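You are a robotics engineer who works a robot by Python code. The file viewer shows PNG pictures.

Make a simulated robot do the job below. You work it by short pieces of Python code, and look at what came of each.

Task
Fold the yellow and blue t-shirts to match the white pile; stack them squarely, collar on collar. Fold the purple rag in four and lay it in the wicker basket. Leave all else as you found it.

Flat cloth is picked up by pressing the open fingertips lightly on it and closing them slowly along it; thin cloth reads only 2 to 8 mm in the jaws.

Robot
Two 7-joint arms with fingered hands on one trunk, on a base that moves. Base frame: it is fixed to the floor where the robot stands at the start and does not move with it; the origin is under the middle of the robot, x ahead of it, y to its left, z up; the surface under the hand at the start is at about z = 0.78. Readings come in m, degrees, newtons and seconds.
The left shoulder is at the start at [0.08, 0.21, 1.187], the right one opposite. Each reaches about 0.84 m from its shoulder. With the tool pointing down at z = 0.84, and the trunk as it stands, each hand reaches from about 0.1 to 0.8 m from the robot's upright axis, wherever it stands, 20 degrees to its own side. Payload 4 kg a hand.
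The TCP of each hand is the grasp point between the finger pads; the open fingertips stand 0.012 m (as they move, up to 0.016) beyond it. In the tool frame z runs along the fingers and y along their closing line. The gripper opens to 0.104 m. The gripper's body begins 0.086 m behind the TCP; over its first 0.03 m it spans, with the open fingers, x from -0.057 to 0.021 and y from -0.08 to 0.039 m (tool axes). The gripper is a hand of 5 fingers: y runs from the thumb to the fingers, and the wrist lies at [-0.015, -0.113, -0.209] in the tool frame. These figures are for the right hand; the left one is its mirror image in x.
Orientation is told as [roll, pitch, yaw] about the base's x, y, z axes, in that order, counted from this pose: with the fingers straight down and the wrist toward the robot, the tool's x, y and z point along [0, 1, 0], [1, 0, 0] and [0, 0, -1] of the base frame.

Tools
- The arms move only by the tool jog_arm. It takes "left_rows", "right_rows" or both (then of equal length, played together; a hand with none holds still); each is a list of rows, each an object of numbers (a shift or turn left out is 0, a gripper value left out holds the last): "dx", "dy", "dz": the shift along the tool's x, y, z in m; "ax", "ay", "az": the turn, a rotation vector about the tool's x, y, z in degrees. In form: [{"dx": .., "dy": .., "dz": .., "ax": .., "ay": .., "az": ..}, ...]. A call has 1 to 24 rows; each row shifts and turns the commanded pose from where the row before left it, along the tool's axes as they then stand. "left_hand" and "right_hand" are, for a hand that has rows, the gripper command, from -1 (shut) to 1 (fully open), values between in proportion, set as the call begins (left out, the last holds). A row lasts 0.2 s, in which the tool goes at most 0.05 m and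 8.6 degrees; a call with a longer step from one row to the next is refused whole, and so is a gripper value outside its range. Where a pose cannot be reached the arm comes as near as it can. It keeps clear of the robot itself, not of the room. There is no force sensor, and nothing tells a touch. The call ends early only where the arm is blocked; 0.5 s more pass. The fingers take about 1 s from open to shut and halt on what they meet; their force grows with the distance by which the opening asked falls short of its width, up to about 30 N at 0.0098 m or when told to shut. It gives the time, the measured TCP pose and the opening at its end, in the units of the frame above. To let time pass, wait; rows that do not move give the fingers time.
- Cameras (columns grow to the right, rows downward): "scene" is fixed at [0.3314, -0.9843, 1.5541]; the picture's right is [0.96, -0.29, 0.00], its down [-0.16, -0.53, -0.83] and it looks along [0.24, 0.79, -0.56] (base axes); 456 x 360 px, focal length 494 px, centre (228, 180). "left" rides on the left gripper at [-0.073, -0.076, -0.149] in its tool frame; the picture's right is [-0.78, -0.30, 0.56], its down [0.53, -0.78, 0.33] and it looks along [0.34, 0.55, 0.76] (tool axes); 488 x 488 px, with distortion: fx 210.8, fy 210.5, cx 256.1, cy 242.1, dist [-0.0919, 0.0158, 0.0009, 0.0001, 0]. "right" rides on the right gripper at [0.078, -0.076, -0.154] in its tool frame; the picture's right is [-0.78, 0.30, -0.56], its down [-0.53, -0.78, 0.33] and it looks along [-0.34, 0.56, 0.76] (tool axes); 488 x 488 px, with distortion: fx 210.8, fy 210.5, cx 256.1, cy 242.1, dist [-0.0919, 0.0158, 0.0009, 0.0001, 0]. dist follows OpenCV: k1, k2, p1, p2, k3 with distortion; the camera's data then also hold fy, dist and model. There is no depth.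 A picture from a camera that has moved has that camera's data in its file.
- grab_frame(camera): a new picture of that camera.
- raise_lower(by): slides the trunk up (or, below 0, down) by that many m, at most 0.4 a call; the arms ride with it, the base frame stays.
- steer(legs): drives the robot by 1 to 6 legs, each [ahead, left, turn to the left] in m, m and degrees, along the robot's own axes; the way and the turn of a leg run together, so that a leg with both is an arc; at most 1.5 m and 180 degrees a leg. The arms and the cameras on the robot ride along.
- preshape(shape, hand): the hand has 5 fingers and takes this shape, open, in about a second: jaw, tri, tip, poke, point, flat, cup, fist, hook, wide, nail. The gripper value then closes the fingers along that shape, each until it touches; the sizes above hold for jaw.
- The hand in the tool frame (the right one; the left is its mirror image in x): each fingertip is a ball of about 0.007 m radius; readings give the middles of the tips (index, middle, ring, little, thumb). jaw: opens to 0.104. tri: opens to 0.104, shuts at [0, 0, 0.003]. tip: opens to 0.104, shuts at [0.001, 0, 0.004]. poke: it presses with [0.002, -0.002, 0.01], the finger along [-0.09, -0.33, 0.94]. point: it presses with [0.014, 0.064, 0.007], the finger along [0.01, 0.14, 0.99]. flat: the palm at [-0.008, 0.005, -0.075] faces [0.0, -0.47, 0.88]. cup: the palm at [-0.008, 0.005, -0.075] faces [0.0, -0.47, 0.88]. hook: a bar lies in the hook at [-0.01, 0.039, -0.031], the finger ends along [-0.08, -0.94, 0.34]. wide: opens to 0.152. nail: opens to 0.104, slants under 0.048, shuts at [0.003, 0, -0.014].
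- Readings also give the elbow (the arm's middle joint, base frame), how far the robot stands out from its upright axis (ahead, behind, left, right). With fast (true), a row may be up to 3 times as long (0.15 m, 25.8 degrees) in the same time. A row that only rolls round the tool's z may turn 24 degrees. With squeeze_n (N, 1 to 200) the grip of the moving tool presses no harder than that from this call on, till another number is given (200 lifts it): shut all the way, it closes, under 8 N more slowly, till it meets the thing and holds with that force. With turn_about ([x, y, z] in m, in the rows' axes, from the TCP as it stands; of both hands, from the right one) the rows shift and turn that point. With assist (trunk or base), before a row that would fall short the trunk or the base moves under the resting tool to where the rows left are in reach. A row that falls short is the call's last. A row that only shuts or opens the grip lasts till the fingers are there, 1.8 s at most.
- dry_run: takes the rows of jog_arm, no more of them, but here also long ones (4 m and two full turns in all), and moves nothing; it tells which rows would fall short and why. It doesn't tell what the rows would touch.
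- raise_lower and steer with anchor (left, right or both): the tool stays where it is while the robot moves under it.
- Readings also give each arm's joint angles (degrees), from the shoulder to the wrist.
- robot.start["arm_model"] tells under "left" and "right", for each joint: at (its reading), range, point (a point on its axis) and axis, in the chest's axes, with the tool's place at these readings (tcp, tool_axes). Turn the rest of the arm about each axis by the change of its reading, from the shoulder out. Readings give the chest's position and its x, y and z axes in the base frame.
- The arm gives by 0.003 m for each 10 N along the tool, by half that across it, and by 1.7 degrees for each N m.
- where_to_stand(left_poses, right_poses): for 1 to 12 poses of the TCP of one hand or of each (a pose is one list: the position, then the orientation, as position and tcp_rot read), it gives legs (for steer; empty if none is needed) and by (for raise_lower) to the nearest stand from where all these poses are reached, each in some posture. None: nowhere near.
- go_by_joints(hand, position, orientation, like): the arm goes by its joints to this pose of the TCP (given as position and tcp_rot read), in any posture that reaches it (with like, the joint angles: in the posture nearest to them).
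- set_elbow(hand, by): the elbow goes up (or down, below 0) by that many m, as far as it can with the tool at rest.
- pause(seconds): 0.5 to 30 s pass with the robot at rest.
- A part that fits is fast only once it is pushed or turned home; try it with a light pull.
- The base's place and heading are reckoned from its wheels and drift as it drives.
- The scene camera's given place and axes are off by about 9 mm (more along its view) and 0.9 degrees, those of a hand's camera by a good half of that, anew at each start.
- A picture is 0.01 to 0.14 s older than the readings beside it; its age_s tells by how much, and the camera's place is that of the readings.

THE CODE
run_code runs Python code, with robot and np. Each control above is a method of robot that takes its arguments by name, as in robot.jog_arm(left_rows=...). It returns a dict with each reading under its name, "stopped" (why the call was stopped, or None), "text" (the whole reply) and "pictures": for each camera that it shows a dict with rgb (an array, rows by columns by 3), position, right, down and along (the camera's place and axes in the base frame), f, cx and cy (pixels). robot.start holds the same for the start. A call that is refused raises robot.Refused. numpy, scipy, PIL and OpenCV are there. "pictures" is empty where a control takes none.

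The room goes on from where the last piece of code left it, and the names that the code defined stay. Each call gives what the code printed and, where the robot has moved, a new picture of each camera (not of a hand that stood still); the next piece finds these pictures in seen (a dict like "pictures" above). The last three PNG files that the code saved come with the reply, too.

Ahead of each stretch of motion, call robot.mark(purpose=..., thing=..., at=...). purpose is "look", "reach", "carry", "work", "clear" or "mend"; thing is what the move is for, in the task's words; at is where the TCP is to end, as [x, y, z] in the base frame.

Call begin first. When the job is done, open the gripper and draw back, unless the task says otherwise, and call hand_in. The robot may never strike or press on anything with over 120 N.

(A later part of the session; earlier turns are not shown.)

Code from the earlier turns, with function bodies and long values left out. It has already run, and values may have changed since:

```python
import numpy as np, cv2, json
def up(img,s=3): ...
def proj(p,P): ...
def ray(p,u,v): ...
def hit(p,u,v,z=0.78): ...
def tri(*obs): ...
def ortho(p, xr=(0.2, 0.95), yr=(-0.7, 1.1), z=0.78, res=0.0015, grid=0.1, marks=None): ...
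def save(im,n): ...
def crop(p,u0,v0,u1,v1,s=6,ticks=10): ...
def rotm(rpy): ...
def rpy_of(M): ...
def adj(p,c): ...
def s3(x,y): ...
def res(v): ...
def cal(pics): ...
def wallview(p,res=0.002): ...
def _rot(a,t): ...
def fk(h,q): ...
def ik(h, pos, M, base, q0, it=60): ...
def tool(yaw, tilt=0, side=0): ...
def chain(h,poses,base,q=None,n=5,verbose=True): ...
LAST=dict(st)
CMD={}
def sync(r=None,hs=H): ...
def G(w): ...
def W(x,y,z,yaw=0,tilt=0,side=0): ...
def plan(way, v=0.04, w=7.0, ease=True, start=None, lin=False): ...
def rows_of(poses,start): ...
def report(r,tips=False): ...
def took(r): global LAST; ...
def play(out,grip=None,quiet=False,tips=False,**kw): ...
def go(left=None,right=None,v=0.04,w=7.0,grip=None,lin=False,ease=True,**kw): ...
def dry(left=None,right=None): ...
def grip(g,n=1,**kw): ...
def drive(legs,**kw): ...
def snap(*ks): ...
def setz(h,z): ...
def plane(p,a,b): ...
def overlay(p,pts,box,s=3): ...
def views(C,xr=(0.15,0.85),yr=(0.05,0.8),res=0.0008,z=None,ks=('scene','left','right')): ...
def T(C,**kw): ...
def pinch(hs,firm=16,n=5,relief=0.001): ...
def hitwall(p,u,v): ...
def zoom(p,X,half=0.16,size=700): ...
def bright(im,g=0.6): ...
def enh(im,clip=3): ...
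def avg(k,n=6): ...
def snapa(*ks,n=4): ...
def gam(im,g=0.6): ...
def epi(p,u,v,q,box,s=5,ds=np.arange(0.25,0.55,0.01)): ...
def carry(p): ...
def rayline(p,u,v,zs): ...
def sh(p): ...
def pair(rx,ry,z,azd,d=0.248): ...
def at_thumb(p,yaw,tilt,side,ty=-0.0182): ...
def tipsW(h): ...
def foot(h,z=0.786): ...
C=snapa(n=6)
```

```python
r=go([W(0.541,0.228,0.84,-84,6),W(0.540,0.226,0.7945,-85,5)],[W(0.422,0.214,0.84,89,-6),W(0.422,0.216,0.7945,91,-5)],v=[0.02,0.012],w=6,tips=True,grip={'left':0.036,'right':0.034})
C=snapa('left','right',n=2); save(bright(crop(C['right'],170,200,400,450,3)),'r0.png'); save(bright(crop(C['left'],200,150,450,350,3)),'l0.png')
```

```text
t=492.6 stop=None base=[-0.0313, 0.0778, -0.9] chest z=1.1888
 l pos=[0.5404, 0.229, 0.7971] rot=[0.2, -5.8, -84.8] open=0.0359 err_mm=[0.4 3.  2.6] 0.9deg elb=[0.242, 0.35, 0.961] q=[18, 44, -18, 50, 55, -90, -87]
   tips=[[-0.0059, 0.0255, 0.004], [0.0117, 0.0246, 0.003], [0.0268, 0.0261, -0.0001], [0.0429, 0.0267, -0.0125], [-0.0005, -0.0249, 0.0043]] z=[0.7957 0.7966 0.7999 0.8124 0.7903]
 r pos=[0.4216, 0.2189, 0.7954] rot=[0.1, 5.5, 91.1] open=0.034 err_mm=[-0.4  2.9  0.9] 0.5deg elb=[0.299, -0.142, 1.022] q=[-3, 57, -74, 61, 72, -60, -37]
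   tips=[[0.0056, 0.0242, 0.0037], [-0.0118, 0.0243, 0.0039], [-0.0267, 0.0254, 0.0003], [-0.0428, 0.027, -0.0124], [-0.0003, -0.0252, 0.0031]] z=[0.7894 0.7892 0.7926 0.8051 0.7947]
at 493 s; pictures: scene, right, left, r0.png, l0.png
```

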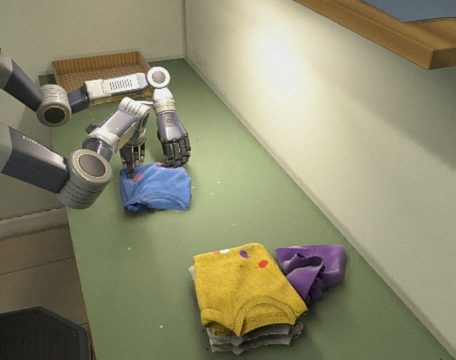

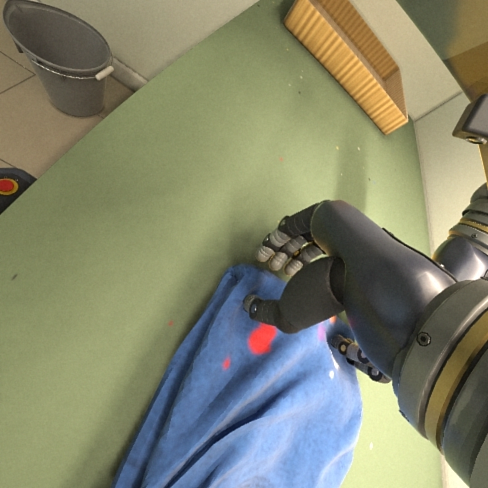

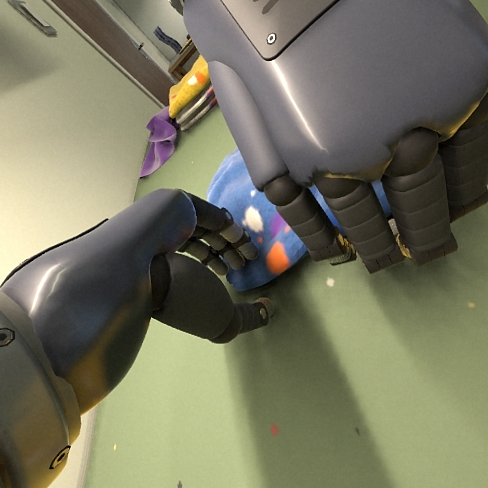

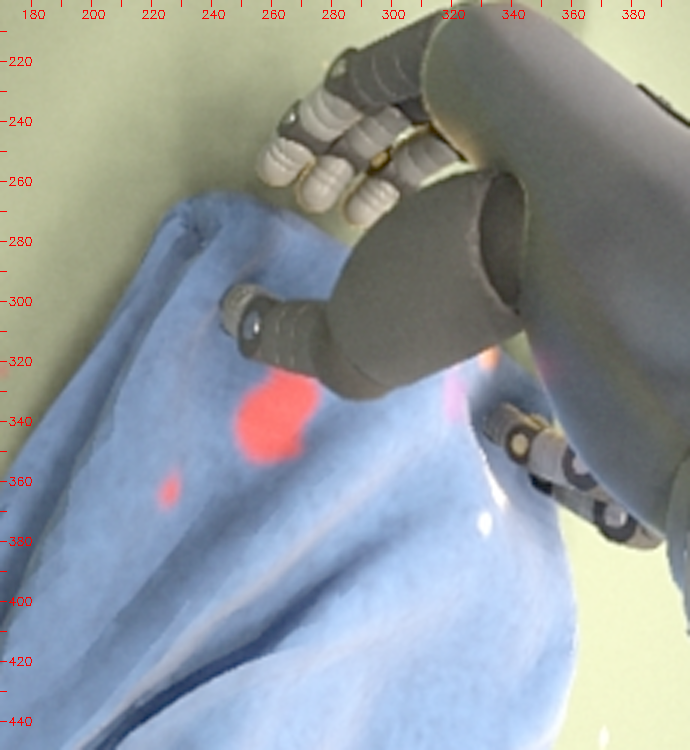

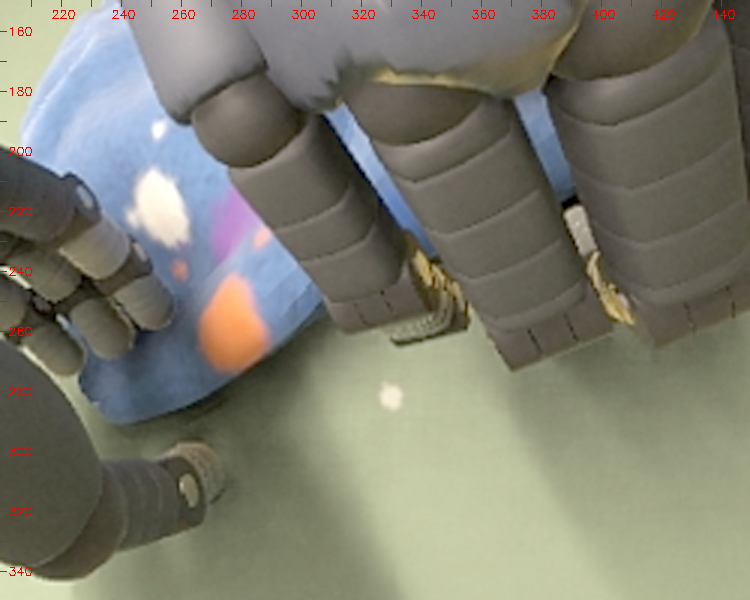

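```python
ss=np.linspace(0,1,7)[1:]
r=play({'left':[W(0.540,0.226-0.009*s,0.7945,-85,5-2*s) for s in ss]+[W(0.540,0.217,0.7945,-85,3)]*2,'right':[W(0.422,0.216-0.008*s,0.7945,91,-5+2*s) for s in ss]+[W(0.422,0.208,0.7945,91,-3)]*2},{'left':0,'right':0},squeeze_n=7.5,tips=True)
robot.mark(purpose='carry',thing='folded blue t-shirt, onto the pile',at=[0.513,-0.243,0.873])
r=grip({'left':0,'right':0},n=2,squeeze_n=14,quiet=True)
r=go([W(0.540,0.212,0.825,-85,3),W(0.540,0.195,0.868,-85,4)],[W(0.422,0.204,0.825,90,-2),W(0.422,0.188,0.868,89,0)],v=0.016,tips=True)
C=snapa(n=3)
save(bright(crop(C['scene'],80,100,230,230,6)),'s.png'); save(bright(crop(C['right'],150,200,420,488,3)),'r.png'); save(bright(crop(C['left'],180,130,488,380,3)),'l.png')
```

```text
t=494.7 stop=None base=[-0.0313, 0.0779, -0.9] chest z=1.1887
 l pos=[0.5412, 0.2191, 0.7984] rot=[0.2, -3.6, -85.1] open=0.0 err_mm=[1.2 2.1 3.9] 0.6deg elb=[0.245, 0.346, 0.962] q=[16, 45, -19, 51, 54, -90, -85]
   tips=[[-0.0071, 0.0111, 0.004], [0.0102, 0.0117, 0.0026], [0.0268, 0.006, 0.0011], [0.0414, 0.0071, -0.0121], [0.0002, 0.0035, 0.0023]] z=[0.7951 0.7966 0.7978 0.8111 0.7963]
 r pos=[0.4225, 0.2117, 0.7973] rot=[-0.3, 3.5, 91.1] open=0.0 err_mm=[0.5 3.7 2.8] 0.6deg elb=[0.294, -0.153, 1.016] q=[0, 56, -74, 63, 72, -60, -38]
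   tips=[[0.0061, 0.004, 0.0036], [-0.0109, 0.0046, 0.0036], [-0.028, 0.0005, 0.0], [-0.043, 0.0021, -0.0124], [-0.0002, -0.0161, 0.0042]] z=[0.7934 0.7935 0.7974 0.8098 0.7941]
t=498.5 stop=None base=[-0.0313, 0.0778, -0.9] chest z=1.189
 l pos=[0.5407, 0.1987, 0.8672] rot=[-0.1, -4.3, -85.0] open=0.0 err_mm=[ 0.7  3.7 -0.8] 0.3deg elb=[0.257, 0.342, 0.973] q=[14, 48, -18, 59, 55, -97, -75]
   tips=[[-0.0052, 0.0093, 0.0036], [0.0116, 0.008, 0.003], [0.0272, 0.0049, 0.0007], [0.0427, 0.0061, -0.0122], [0.0023, 0.0044, 0.0004]] z=[0.8643 0.8648 0.8668 0.8797 0.8671]
 r pos=[0.4219, 0.1922, 0.8669] rot=[0.0, 0.6, 89.0] open=0.0 err_mm=[-0.1  4.2 -1.1] 0.6deg elb=[0.299, -0.185, 1.03] q=[7, 59, -72, 75, 74, -65, -32]
   tips=[[0.0084, 0.0017, 0.0038], [-0.0122, 0.0037, 0.0046], [-0.0277, -0.0003, 0.0006], [-0.043, 0.0021, -0.0124], [-0.001, -0.0149, 0.004]] z=[0.8631 0.8623 0.8663 0.8793 0.8631]
at 499 s; pictures: scene, right, left, s.png, r.png, l.png
```

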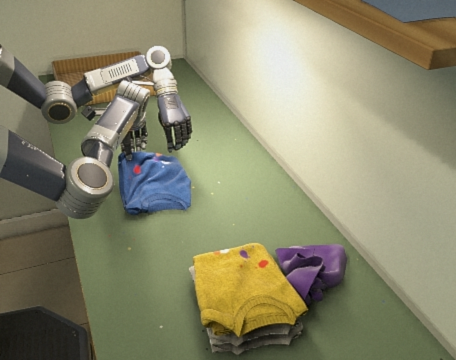

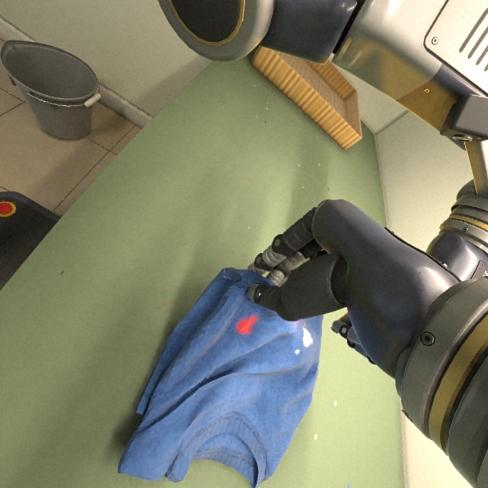

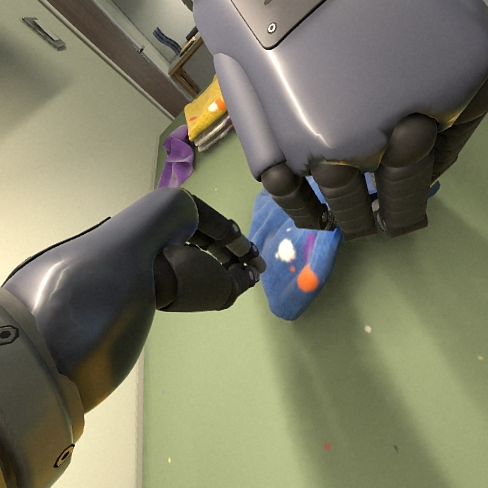

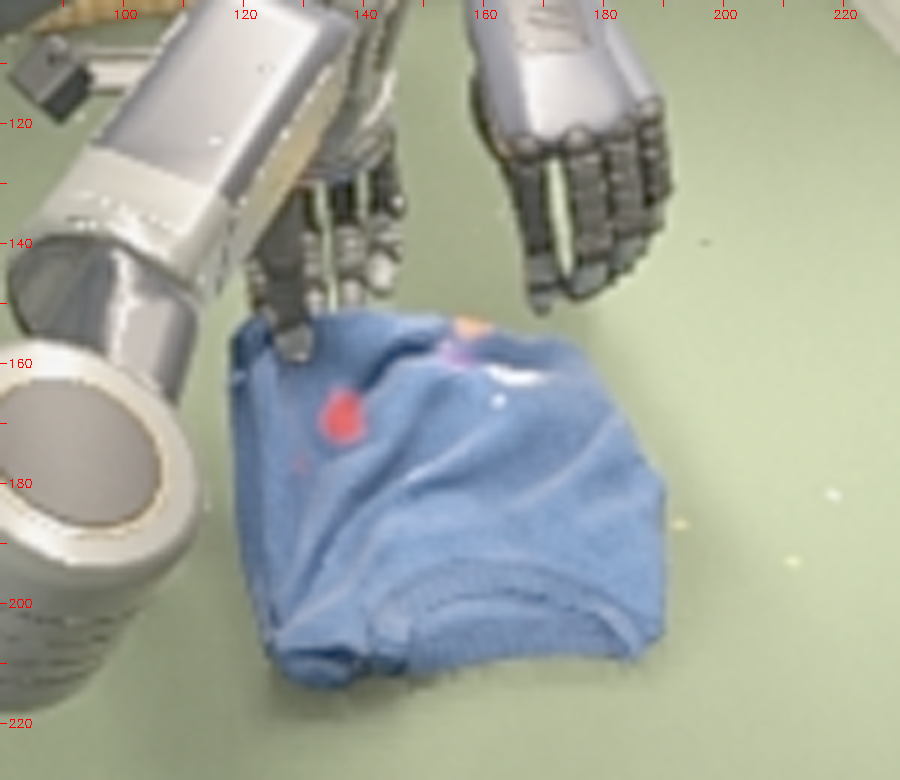

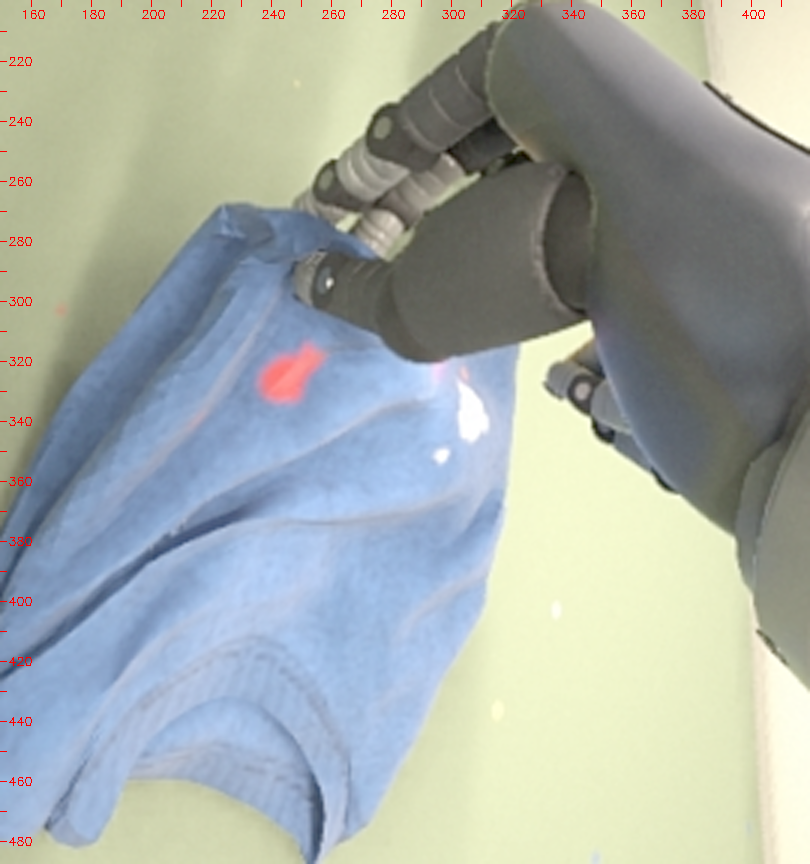

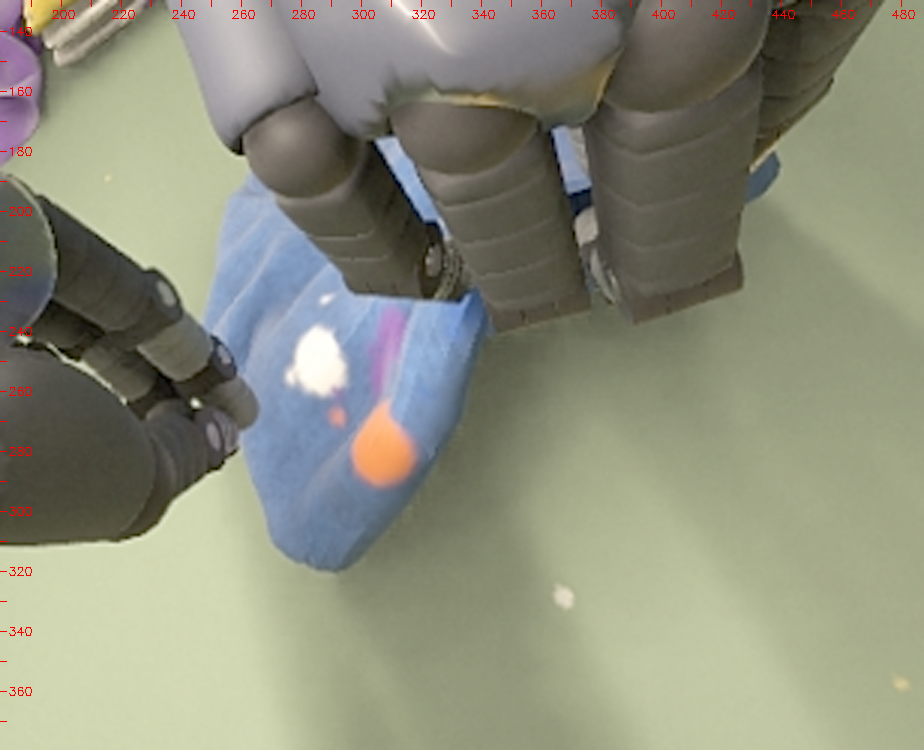

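```python
C=snapa('scene','left','right')
print({h:np.round(CMD[h][0],3) if isinstance(CMD[h],(tuple,list)) else CMD[h] for h in ('left','right')})
```

```text
{'left': array([0.54 , 0.195, 0.868]), 'right': array([0.422, 0.188, 0.868])}
at 499 s; pictures: none, as the robot has not moved
```

```python
save(crop(C['scene'],150,20,400,230,4),'a.png')
save(crop(C['left'],0,0,488,488,2,ticks=20),'b.png')
save(crop(C['right'],0,0,488,488,2,ticks=20),'c.png')
print(np.round(tipsW('left'),3)); print(np.round(tipsW('right'),3))
```

```text
[[0.536 0.189 0.864]
 [0.553 0.192 0.865]
 [0.568 0.196 0.867]
 [0.584 0.197 0.88 ]
 [0.543 0.194 0.867]]
[[0.414 0.194 0.863]
 [0.434 0.196 0.862]
 [0.45  0.191 0.866]
 [0.465 0.194 0.879]
 [0.423 0.177 0.863]]
at 499 s; pictures: a.png, b.png, c.png
```

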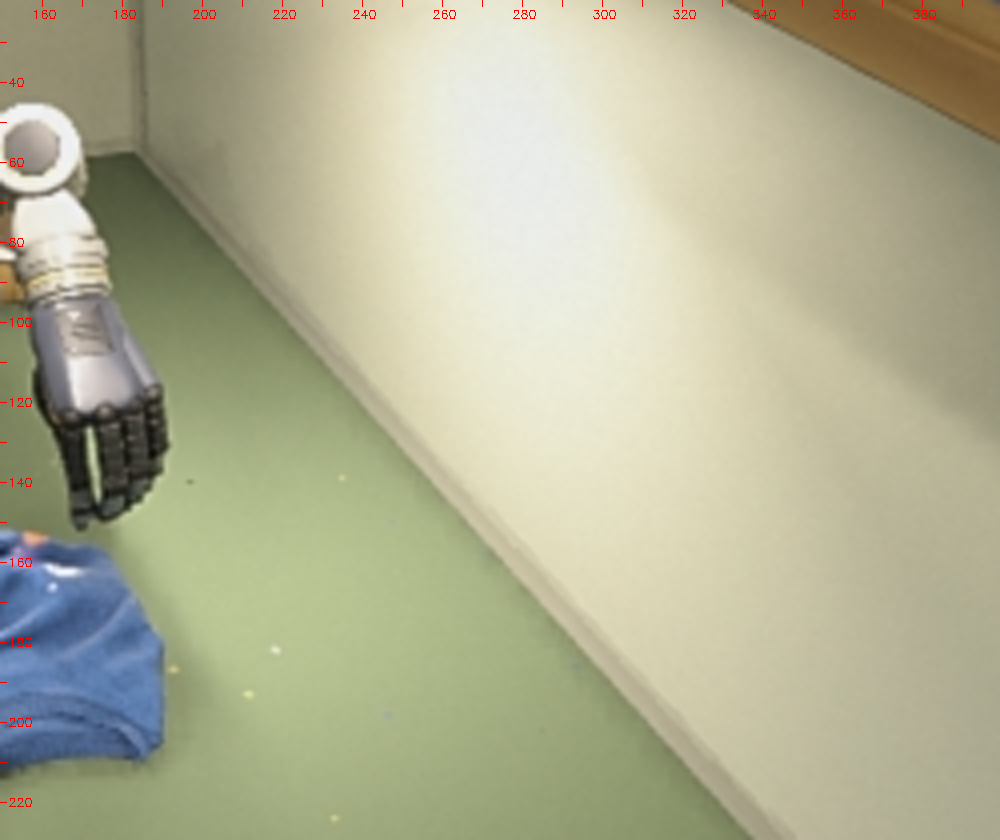

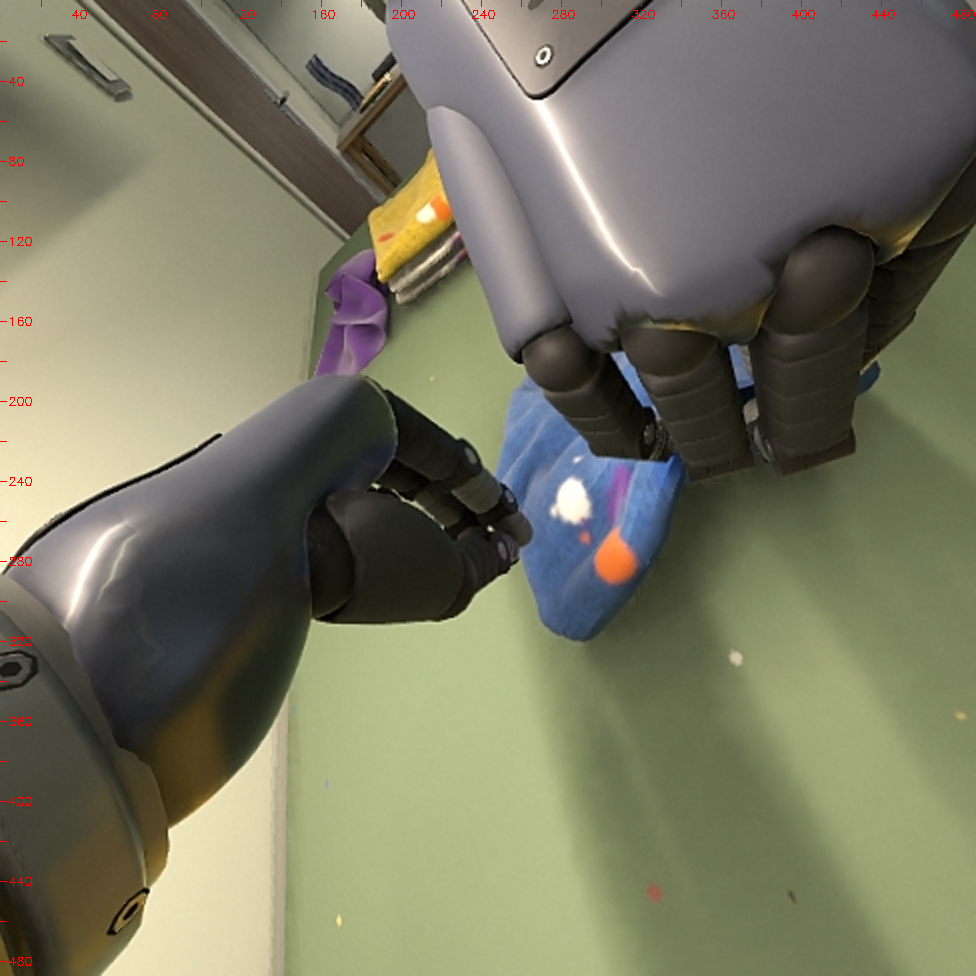

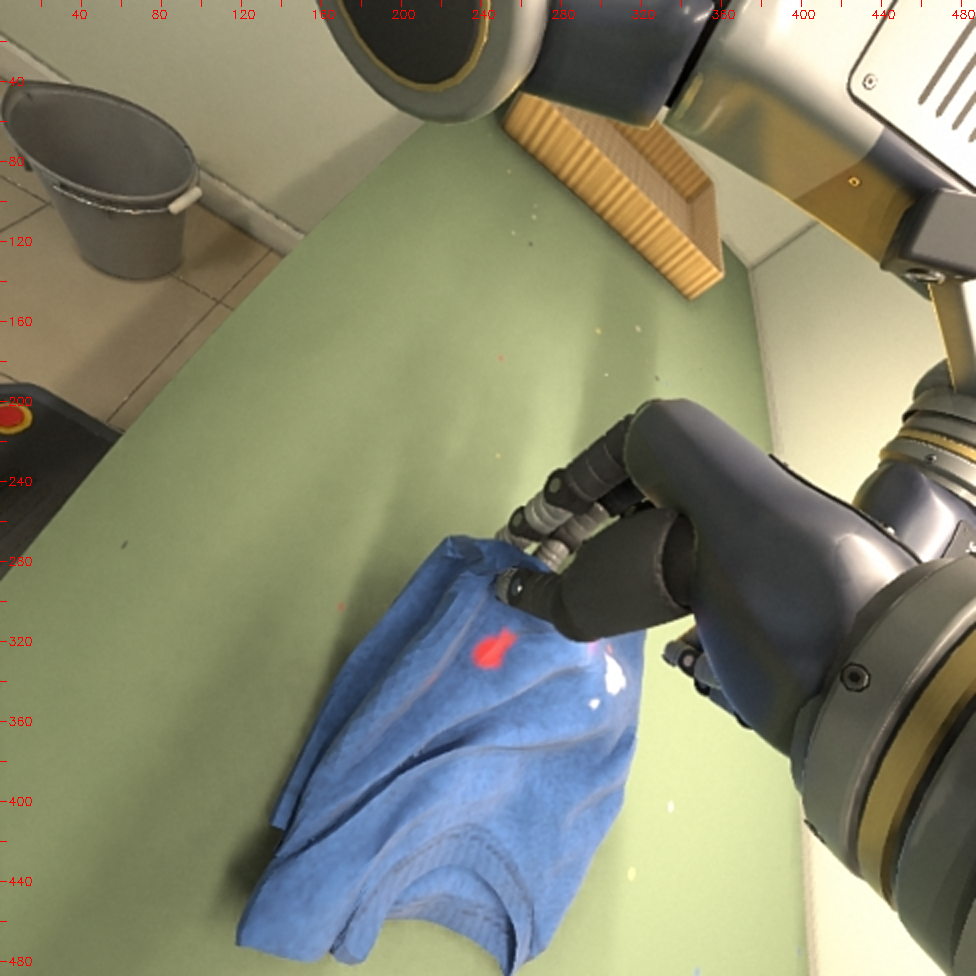

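```python
save(crop(C['scene'],70,100,210,220,7),'a.png')
save(crop(C['left'],230,160,370,340,6,ticks=10),'b.png')
save(crop(C['right'],110,240,350,488,4,ticks=10),'c.png')
print(LAST['text'][:1500])
```

```text
t: 498.5
left_position: [0.5407, 0.1987, 0.8672]
left_tcp_rot: [-0.1, -4.3, -85.0]
left_opening: 0.0
left_shape: jaw
left_fingertips: [[-0.0052, 0.0093, 0.0036], [0.0116, 0.008, 0.003], [0.0272, 0.0049, 0.0007], [0.0427, 0.0061, -0.0122], [0.0023, 0.0044, 0.0004]]
left_joint angles: [14.5, 47.6, -17.6, 59.2, 54.6, -96.7, -74.9]
left_elbow: [0.257, 0.342, 0.973]
right_position: [0.4219, 0.1922, 0.8669]
right_tcp_rot: [0.0, 0.6, 89.0]
right_opening: 0.0
right_shape: jaw
right_fingertips: [[0.0084, 0.0017, 0.0038], [-0.0122, 0.0037, 0.0046], [-0.0277, -0.0003, 0.0006], [-0.043, 0.0021, -0.0124], [-0.001, -0.0149, 0.004]]
right_joint angles: [6.7, 59.3, -72.0, 75.1, 73.7, -65.3, -31.7]
right_elbow: [0.299, -0.185, 1.03]
left joints allow a turn about the tool's z of: [60.0, -100.0]
right joints allow a turn about the tool's z of: [150.0, -80.0]
trunk travel left (down, up): [-0.563, 0.277]
robot x, y, heading: [-0.0313, 0.0778, -0.9]
stands out: [0.63, 0.27, 0.32, 0.33]
chest position: [-0.0237, 0.0791, 1.189]
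chest axes: [[0.9999, -0.0158, -0.0032], [0.0158, 0.9999, -0.0005], [0.0032, 0.0005, 1.0]]
at 499 s; pictures: a.png, b.png, c.png
```

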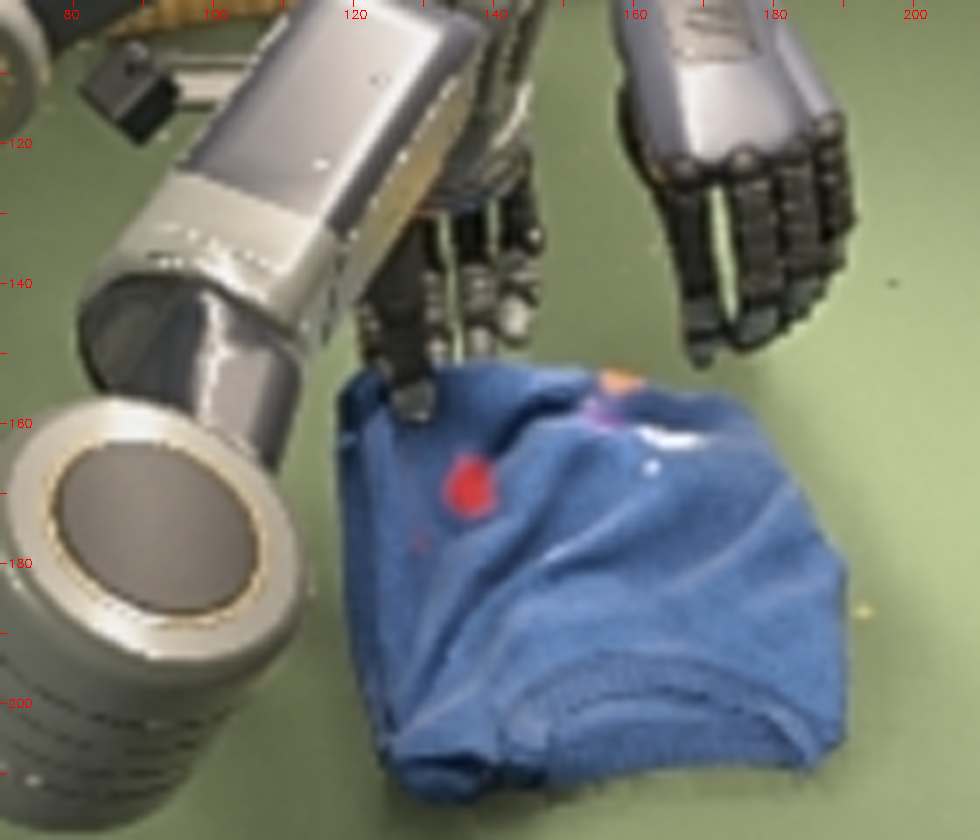

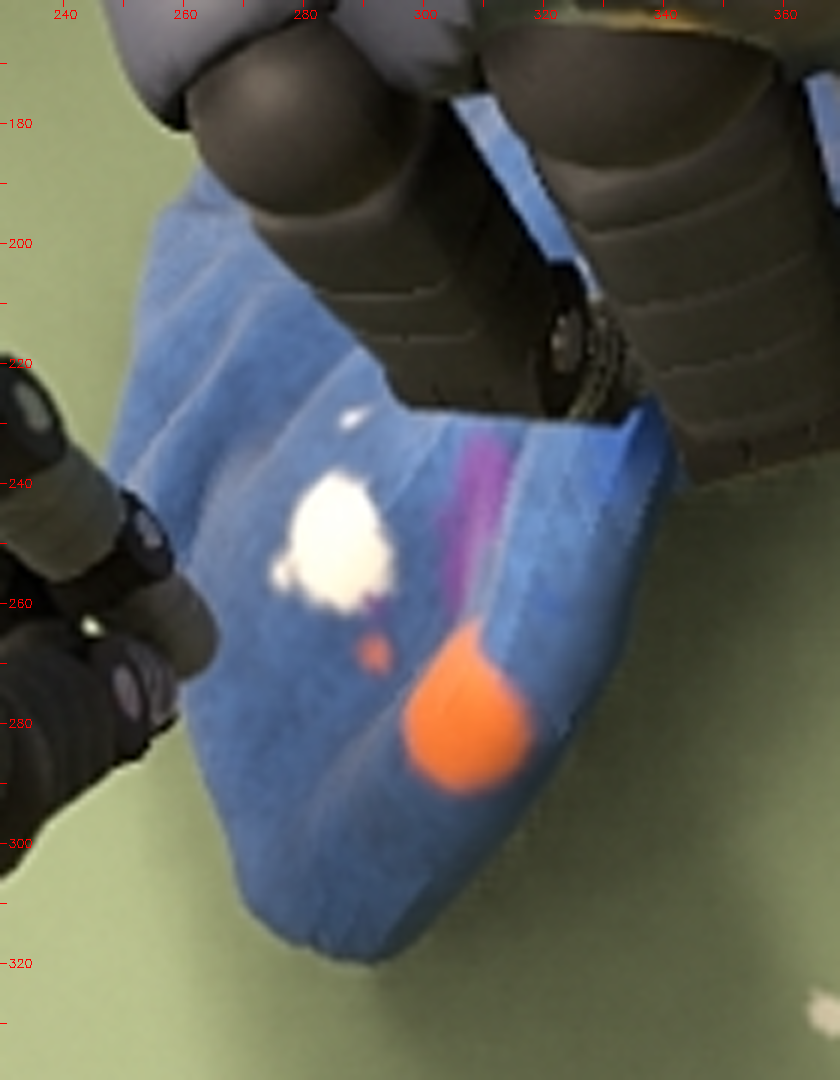

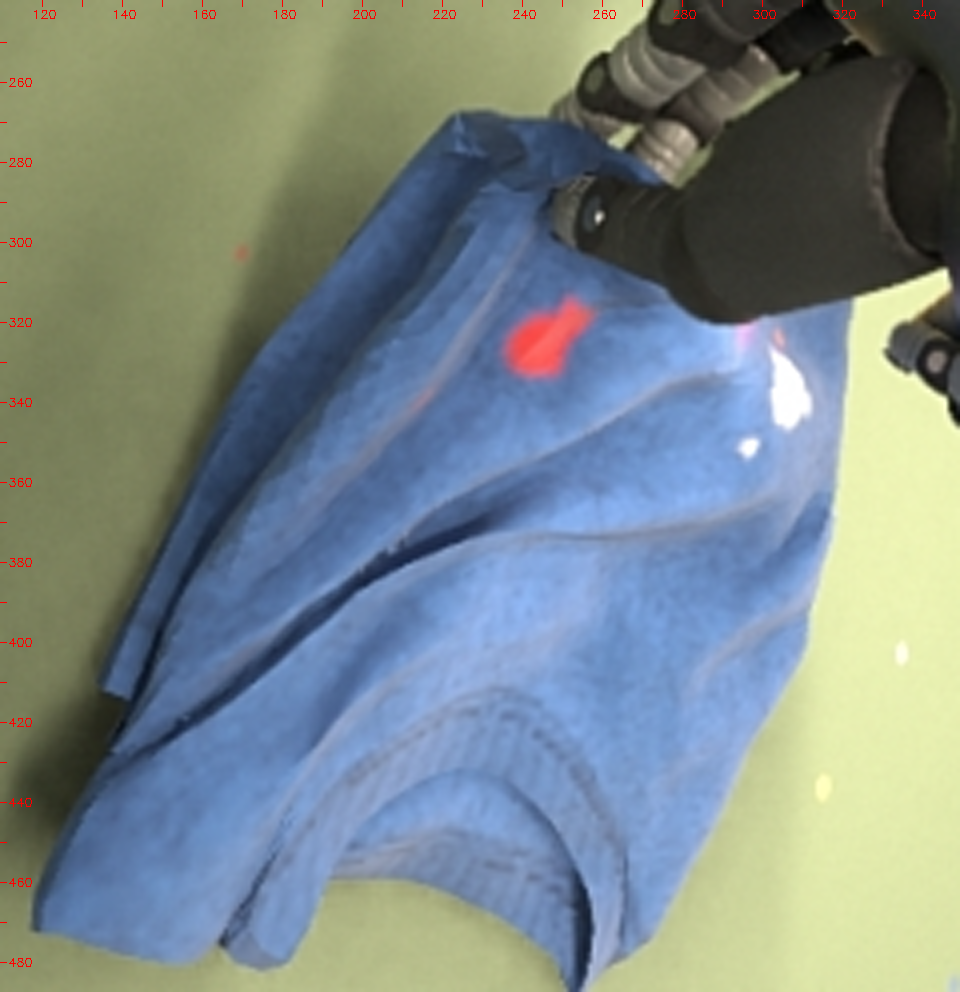

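```python
print('white',T(C,s=(165,162),l=(286,250),r=(306,337)))
print('small white',T(C,s=(162.4,166.2),l=(288,229),r=(296,351)))
print('orange',T(C,s=(157.5,153.8),l=(307,280)))
print('purple',T(C,s=(155.5,159),l=(309,245)))
print('red',T(C,s=(136.5,169.5),r=(243,326)))
print('corner',T(C,s=(175,157.5),l=(280,316)))
for z in (0.785,0.795,0.805,0.815,0.83):
    print(z,[np.round(hit(C['left'],*uv,z=z),3)[:2] for uv in [(270,310),(290,320),(310,300),(325,280),(335,260),(342,240)]])
def T_(*a): pass
```

```text
white (array([0.5143, 0.1698, 0.8395]), [0.0024, 0.0018, 0.003])
small white (array([0.504 , 0.1505, 0.8399]), [0.0029, 0.0014, 0.0022])
orange (array([0.5009, 0.2105, 0.8443]), [0.0023, 0.0023])
purple (array([0.4894, 0.1823, 0.8451]), [0.0011, 0.0011])
red (array([0.433 , 0.15  , 0.8414]), [0.0021, 0.0021])
corner (array([0.5493, 0.2214, 0.8169]), [0.0003, 0.0003])
0.785 [array([0.576, 0.201]), array([0.554, 0.22 ]), array([0.525, 0.208]), array([0.502, 0.194]), array([0.483, 0.178]), array([0.467, 0.16 ])]
0.795 [array([0.57 , 0.205]), array([0.55 , 0.223]), array([0.522, 0.211]), array([0.5  , 0.198]), array([0.482, 0.183]), array([0.467, 0.166])]
0.805 [array([0.565, 0.208]), array([0.545, 0.225]), array([0.519, 0.214]), array([0.498, 0.202]), array([0.481, 0.187]), array([0.466, 0.171])]
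0.815 [array([0.559, 0.211]), array([0.541, 0.228]), array([0.516, 0.217]), array([0.496, 0.206]), array([0.48 , 0.192]), array([0.466, 0.176])]
0.83 [array([0.551, 0.217]), array([0.534, 0.232]), array([0.511, 0.222]), array([0.493, 0.211]), array([0.478, 0.199]), array([0.465, 0.184])]
at 499 s; pictures: none, as the robot has not moved
```

```python
Lp=[W(0.535,0.232,0.866,-85,24),W(0.530,0.224,0.840,-85,35),W(0.527,0.202,0.816,-85,35)]
dry(Lp,None)
robot.mark(purpose='mend',thing='blue t-shirt',at=[0.527,0.202,0.816])
go(Lp,None,v=0.02,w=6,grip={'left':0.056})
C=snapa('scene','left','right')
save(crop(C['scene'],70,100,210,220,7),'a.png')
save(crop(C['left'],150,130,400,380,4,ticks=10),'b.png')
save(crop(C['right'],110,240,400,488,3,ticks=10),'c.png')
print(np.round(tipsW('left'),3))
```

```text
every row is in reach
left fingertips at the last pose, as now bent (base frame): [[0.522, 0.196, 0.817], [0.539, 0.198, 0.817], [0.555, 0.204, 0.817], [0.57, 0.212, 0.828], [0.53, 0.202, 0.818]]
t=500.5 stop=None base=[-0.0313, 0.0778, -0.9] chest z=1.189
 l pos=[0.5275, 0.206, 0.815] rot=[0.0, -35.4, -85.0] open=0.0551 err_mm=[ 0.5  4.  -1. ] 0.4deg elb=[0.231, 0.345, 0.952] q=[19, 42, -5, 39, 74, -96, -102]
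 r pos=[0.4218, 0.1922, 0.8669] rot=[0.0, 0.6, 89.0] open=0.0 err_mm=[-0.2  4.2 -1.1] 0.6deg elb=[0.299, -0.185, 1.03] q=[7, 59, -72, 75, 74, -65, -32]
[[0.524 0.174 0.832]
 [0.542 0.176 0.833]
 [0.558 0.179 0.836]
 [0.572 0.186 0.846]
 [0.525 0.234 0.792]]
at 501 s; pictures: scene, left, a.png, b.png, c.png
```

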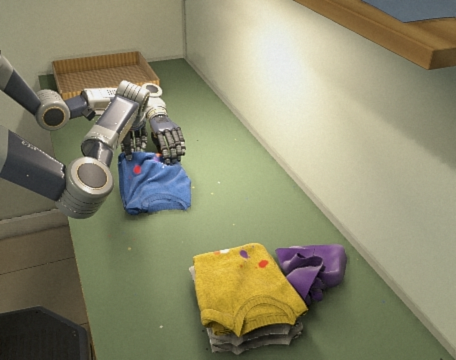

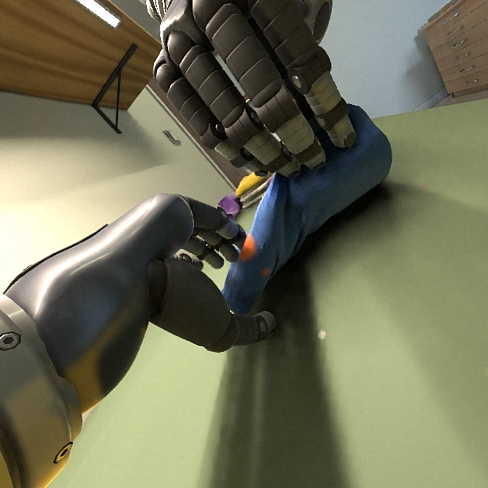

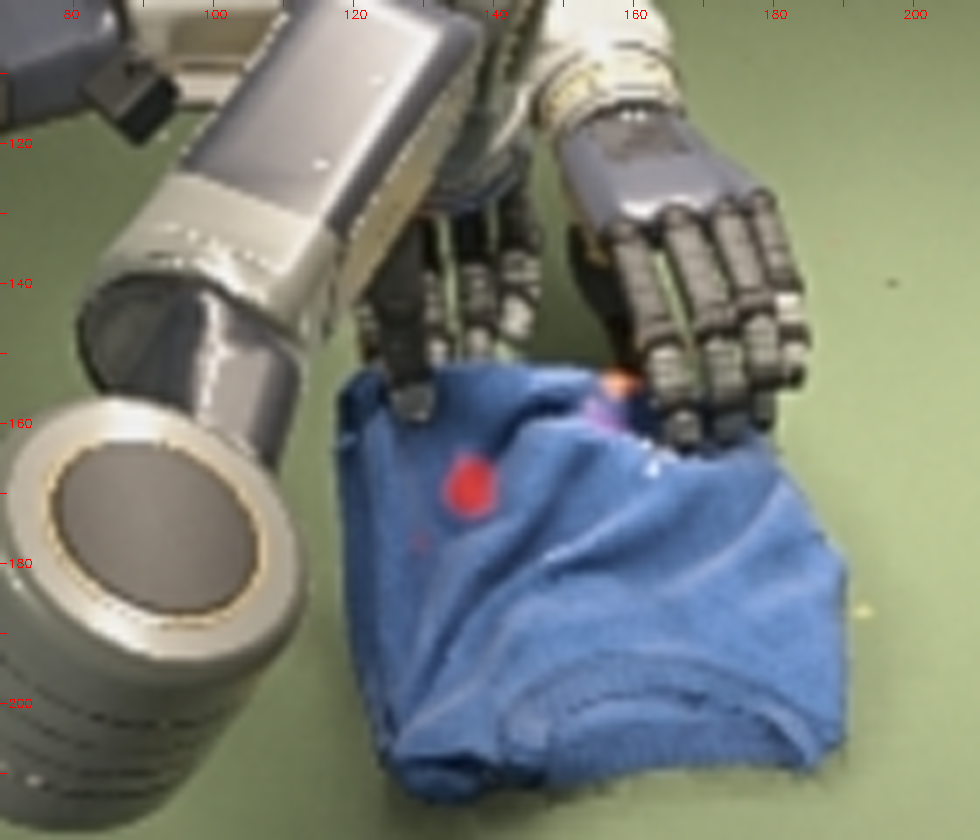

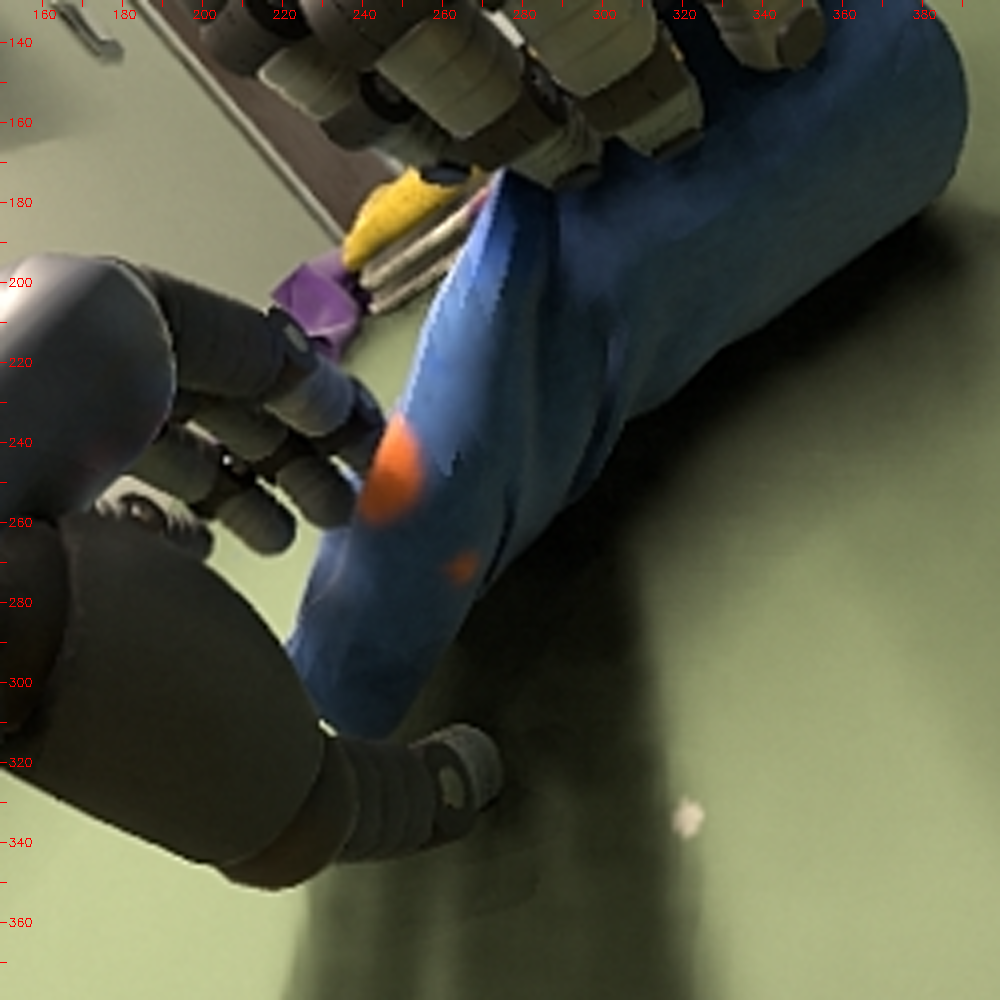

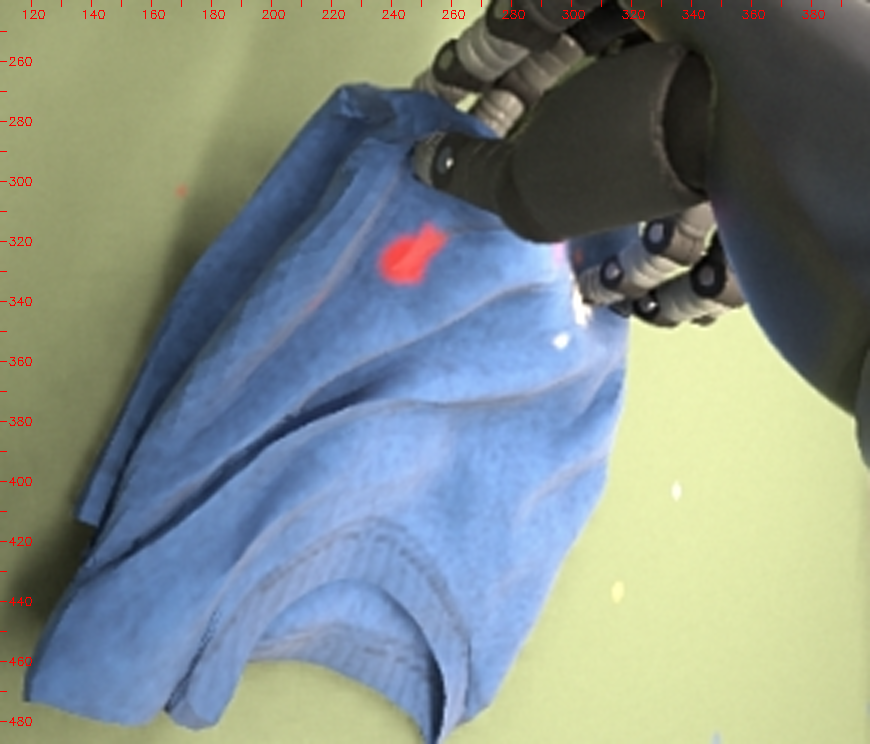

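```python
robot.mark(purpose='reach',thing='blue t-shirt',at=[0.527,0.198,0.815])
P=W(0.527,0.198,0.815,-85,35)
play({'left':[W(0.527,0.200,0.8155,-85,35)]+[P]*7},{'left':0},squeeze_n=7.5,tips=True)
C=snapa('scene','left','right')
save(crop(C['scene'],70,100,210,220,7),'a.png')
save(crop(C['left'],150,130,400,380,4,ticks=10),'b.png')
print(LAST['left_fingertips'])
```

```text
t=502.8 stop=None base=[-0.0313, 0.0778, -0.9] chest z=1.189
 l pos=[0.5277, 0.2018, 0.8136] rot=[0.0, -35.3, -85.0] open=0.0 err_mm=[ 0.7  3.8 -1.4] 0.3deg elb=[0.231, 0.343, 0.951] q=[18, 42, -5, 39, 74, -96, -102]
   tips=[[-0.0068, 0.0052, 0.0054], [0.0112, 0.0057, 0.0054], [0.0284, 0.0061, -0.0006], [0.0427, 0.0063, -0.0126], [-0.0002, -0.0152, 0.004]] z=[0.8122 0.8125 0.8176 0.8275 0.8016]
 r pos=[0.4218, 0.1923, 0.8667] rot=[0.1, 0.6, 89.0] open=0.0 err_mm=[-0.2  4.3 -1.3] 0.6deg elb=[0.299, -0.185, 1.03] q=[7, 59, -72, 75, 74, -65, -32]
   tips=[[0.0084, 0.0017, 0.0038], [-0.0122, 0.0037, 0.0046], [-0.0274, 0.0009, -0.0005], [-0.043, 0.0021, -0.0124], [-0.001, -0.0149, 0.004]] z=[0.8629 0.862  0.8671 0.879  0.8629]
[[-0.0068, 0.0052, 0.0054], [0.0112, 0.0057, 0.0054], [0.0284, 0.0061, -0.0006], [0.0427, 0.0063, -0.0126], [-0.0002, -0.0152, 0.004]]
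at 504 s; pictures: scene, left, a.png, b.png
```

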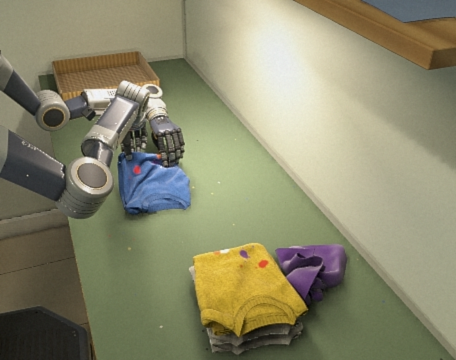

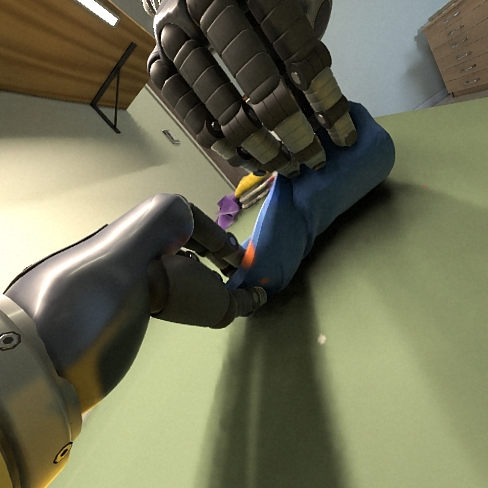

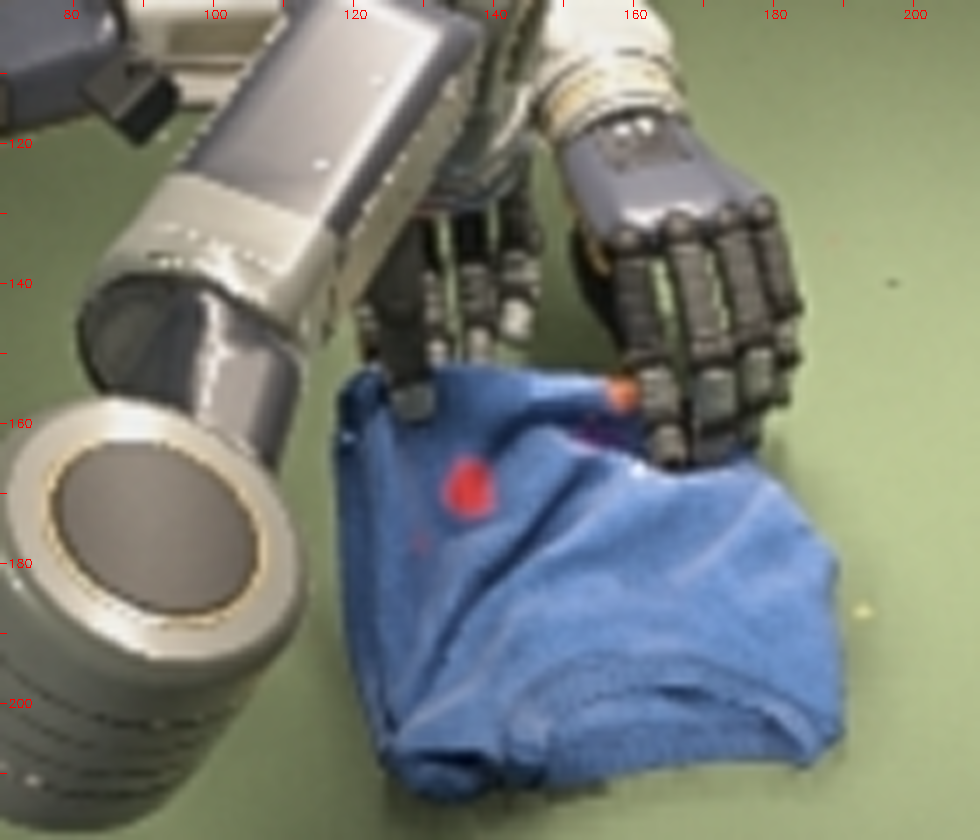

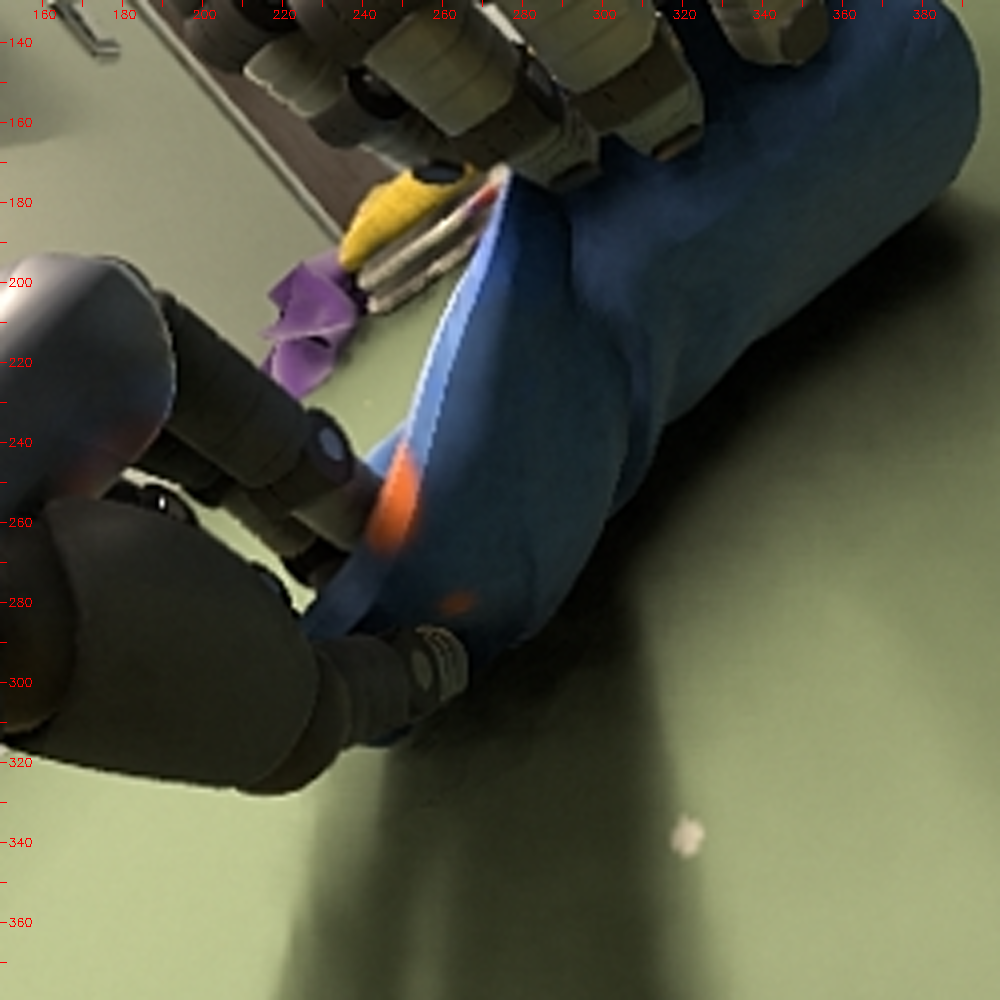

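```python
Lp=[W(0.538,0.185,0.865,-85,24),W(0.546,0.135,0.93,-86,8),W(0.556,0.06,1.0,-87,2),W(0.561,0.018,1.085,-87,8)]
Rp=[W(0.422,0.180,0.880,89,0),W(0.428,0.132,0.932,89,0),W(0.437,0.06,1.0,88,3),W(0.442,0.018,1.085,88,8)]
dry(Lp,Rp)
```

```text
every row is in reach
left fingertips at the last pose, as now bent (base frame): [[0.554, 0.016, 1.081], [0.572, 0.017, 1.081], [0.589, 0.023, 1.084], [0.604, 0.025, 1.097], [0.56, 0.036, 1.079]]
right fingertips at the last pose, as now bent (base frame): [[0.433, 0.026, 1.082], [0.454, 0.026, 1.081], [0.47, 0.023, 1.085], [0.485, 0.022, 1.097], [0.442, 0.009, 1.079]]
at 504 s; pictures: scene
```

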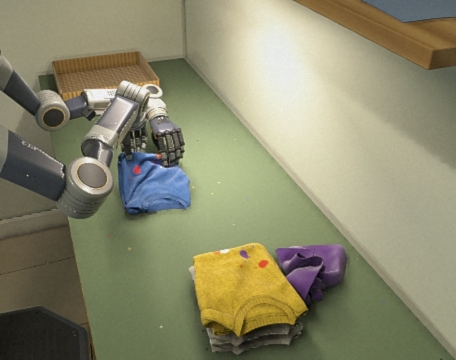

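```python
robot.mark(purpose='carry',thing='blue t-shirt',at=[0.50,0.018,1.085])
go(Lp,Rp,v=0.025,w=6,grip={'left':0,'right':0},squeeze_n=13,tips=True)
C=snapa('scene','left','right')
save(crop(C['scene'],60,40,260,240,5),'a.png')
save(crop(C['left'],0,0,488,488,2,ticks=20),'b.png')
save(crop(C['right'],0,0,488,488,2,ticks=20),'c.png')
```

```text
t=507.7 stop=None base=[-0.0313, 0.0778, -0.9] chest z=1.188
 l pos=[0.5608, 0.0231, 1.0844] rot=[0.2, -8.4, -87.0] open=0.0 err_mm=[-0.2  5.1 -0.6] 0.4deg elb=[0.341, 0.26, 1.097] q=[-6, 76, -16, 49, 60, -98, -51]
   tips=[[-0.004, 0.0061, 0.0046], [0.0105, 0.0051, 0.0045], [0.0286, 0.0015, 0.0005], [0.0428, 0.0011, -0.0118], [0.0008, -0.014, 0.0039]] z=[1.0807 1.0807 1.0842 1.0964 1.0785]
 r pos=[0.4419, 0.0233, 1.0848] rot=[-0.1, -7.5, 87.9] open=0.0 err_mm=[-0.1  5.3 -0.2] 0.5deg elb=[0.285, -0.298, 1.1019] q=[31, 76, -53, 87, 99, -90, -35]
   tips=[[0.0084, 0.0017, 0.0038], [-0.0122, 0.0037, 0.0046], [-0.0289, 0.0, -0.0006], [-0.043, 0.0021, -0.0124], [-0.001, -0.0149, 0.004]] z=[1.0812 1.0807 1.0854 1.0974 1.0789]
at 509 s; pictures: scene, right, left, a.png, b.png, c.png
```

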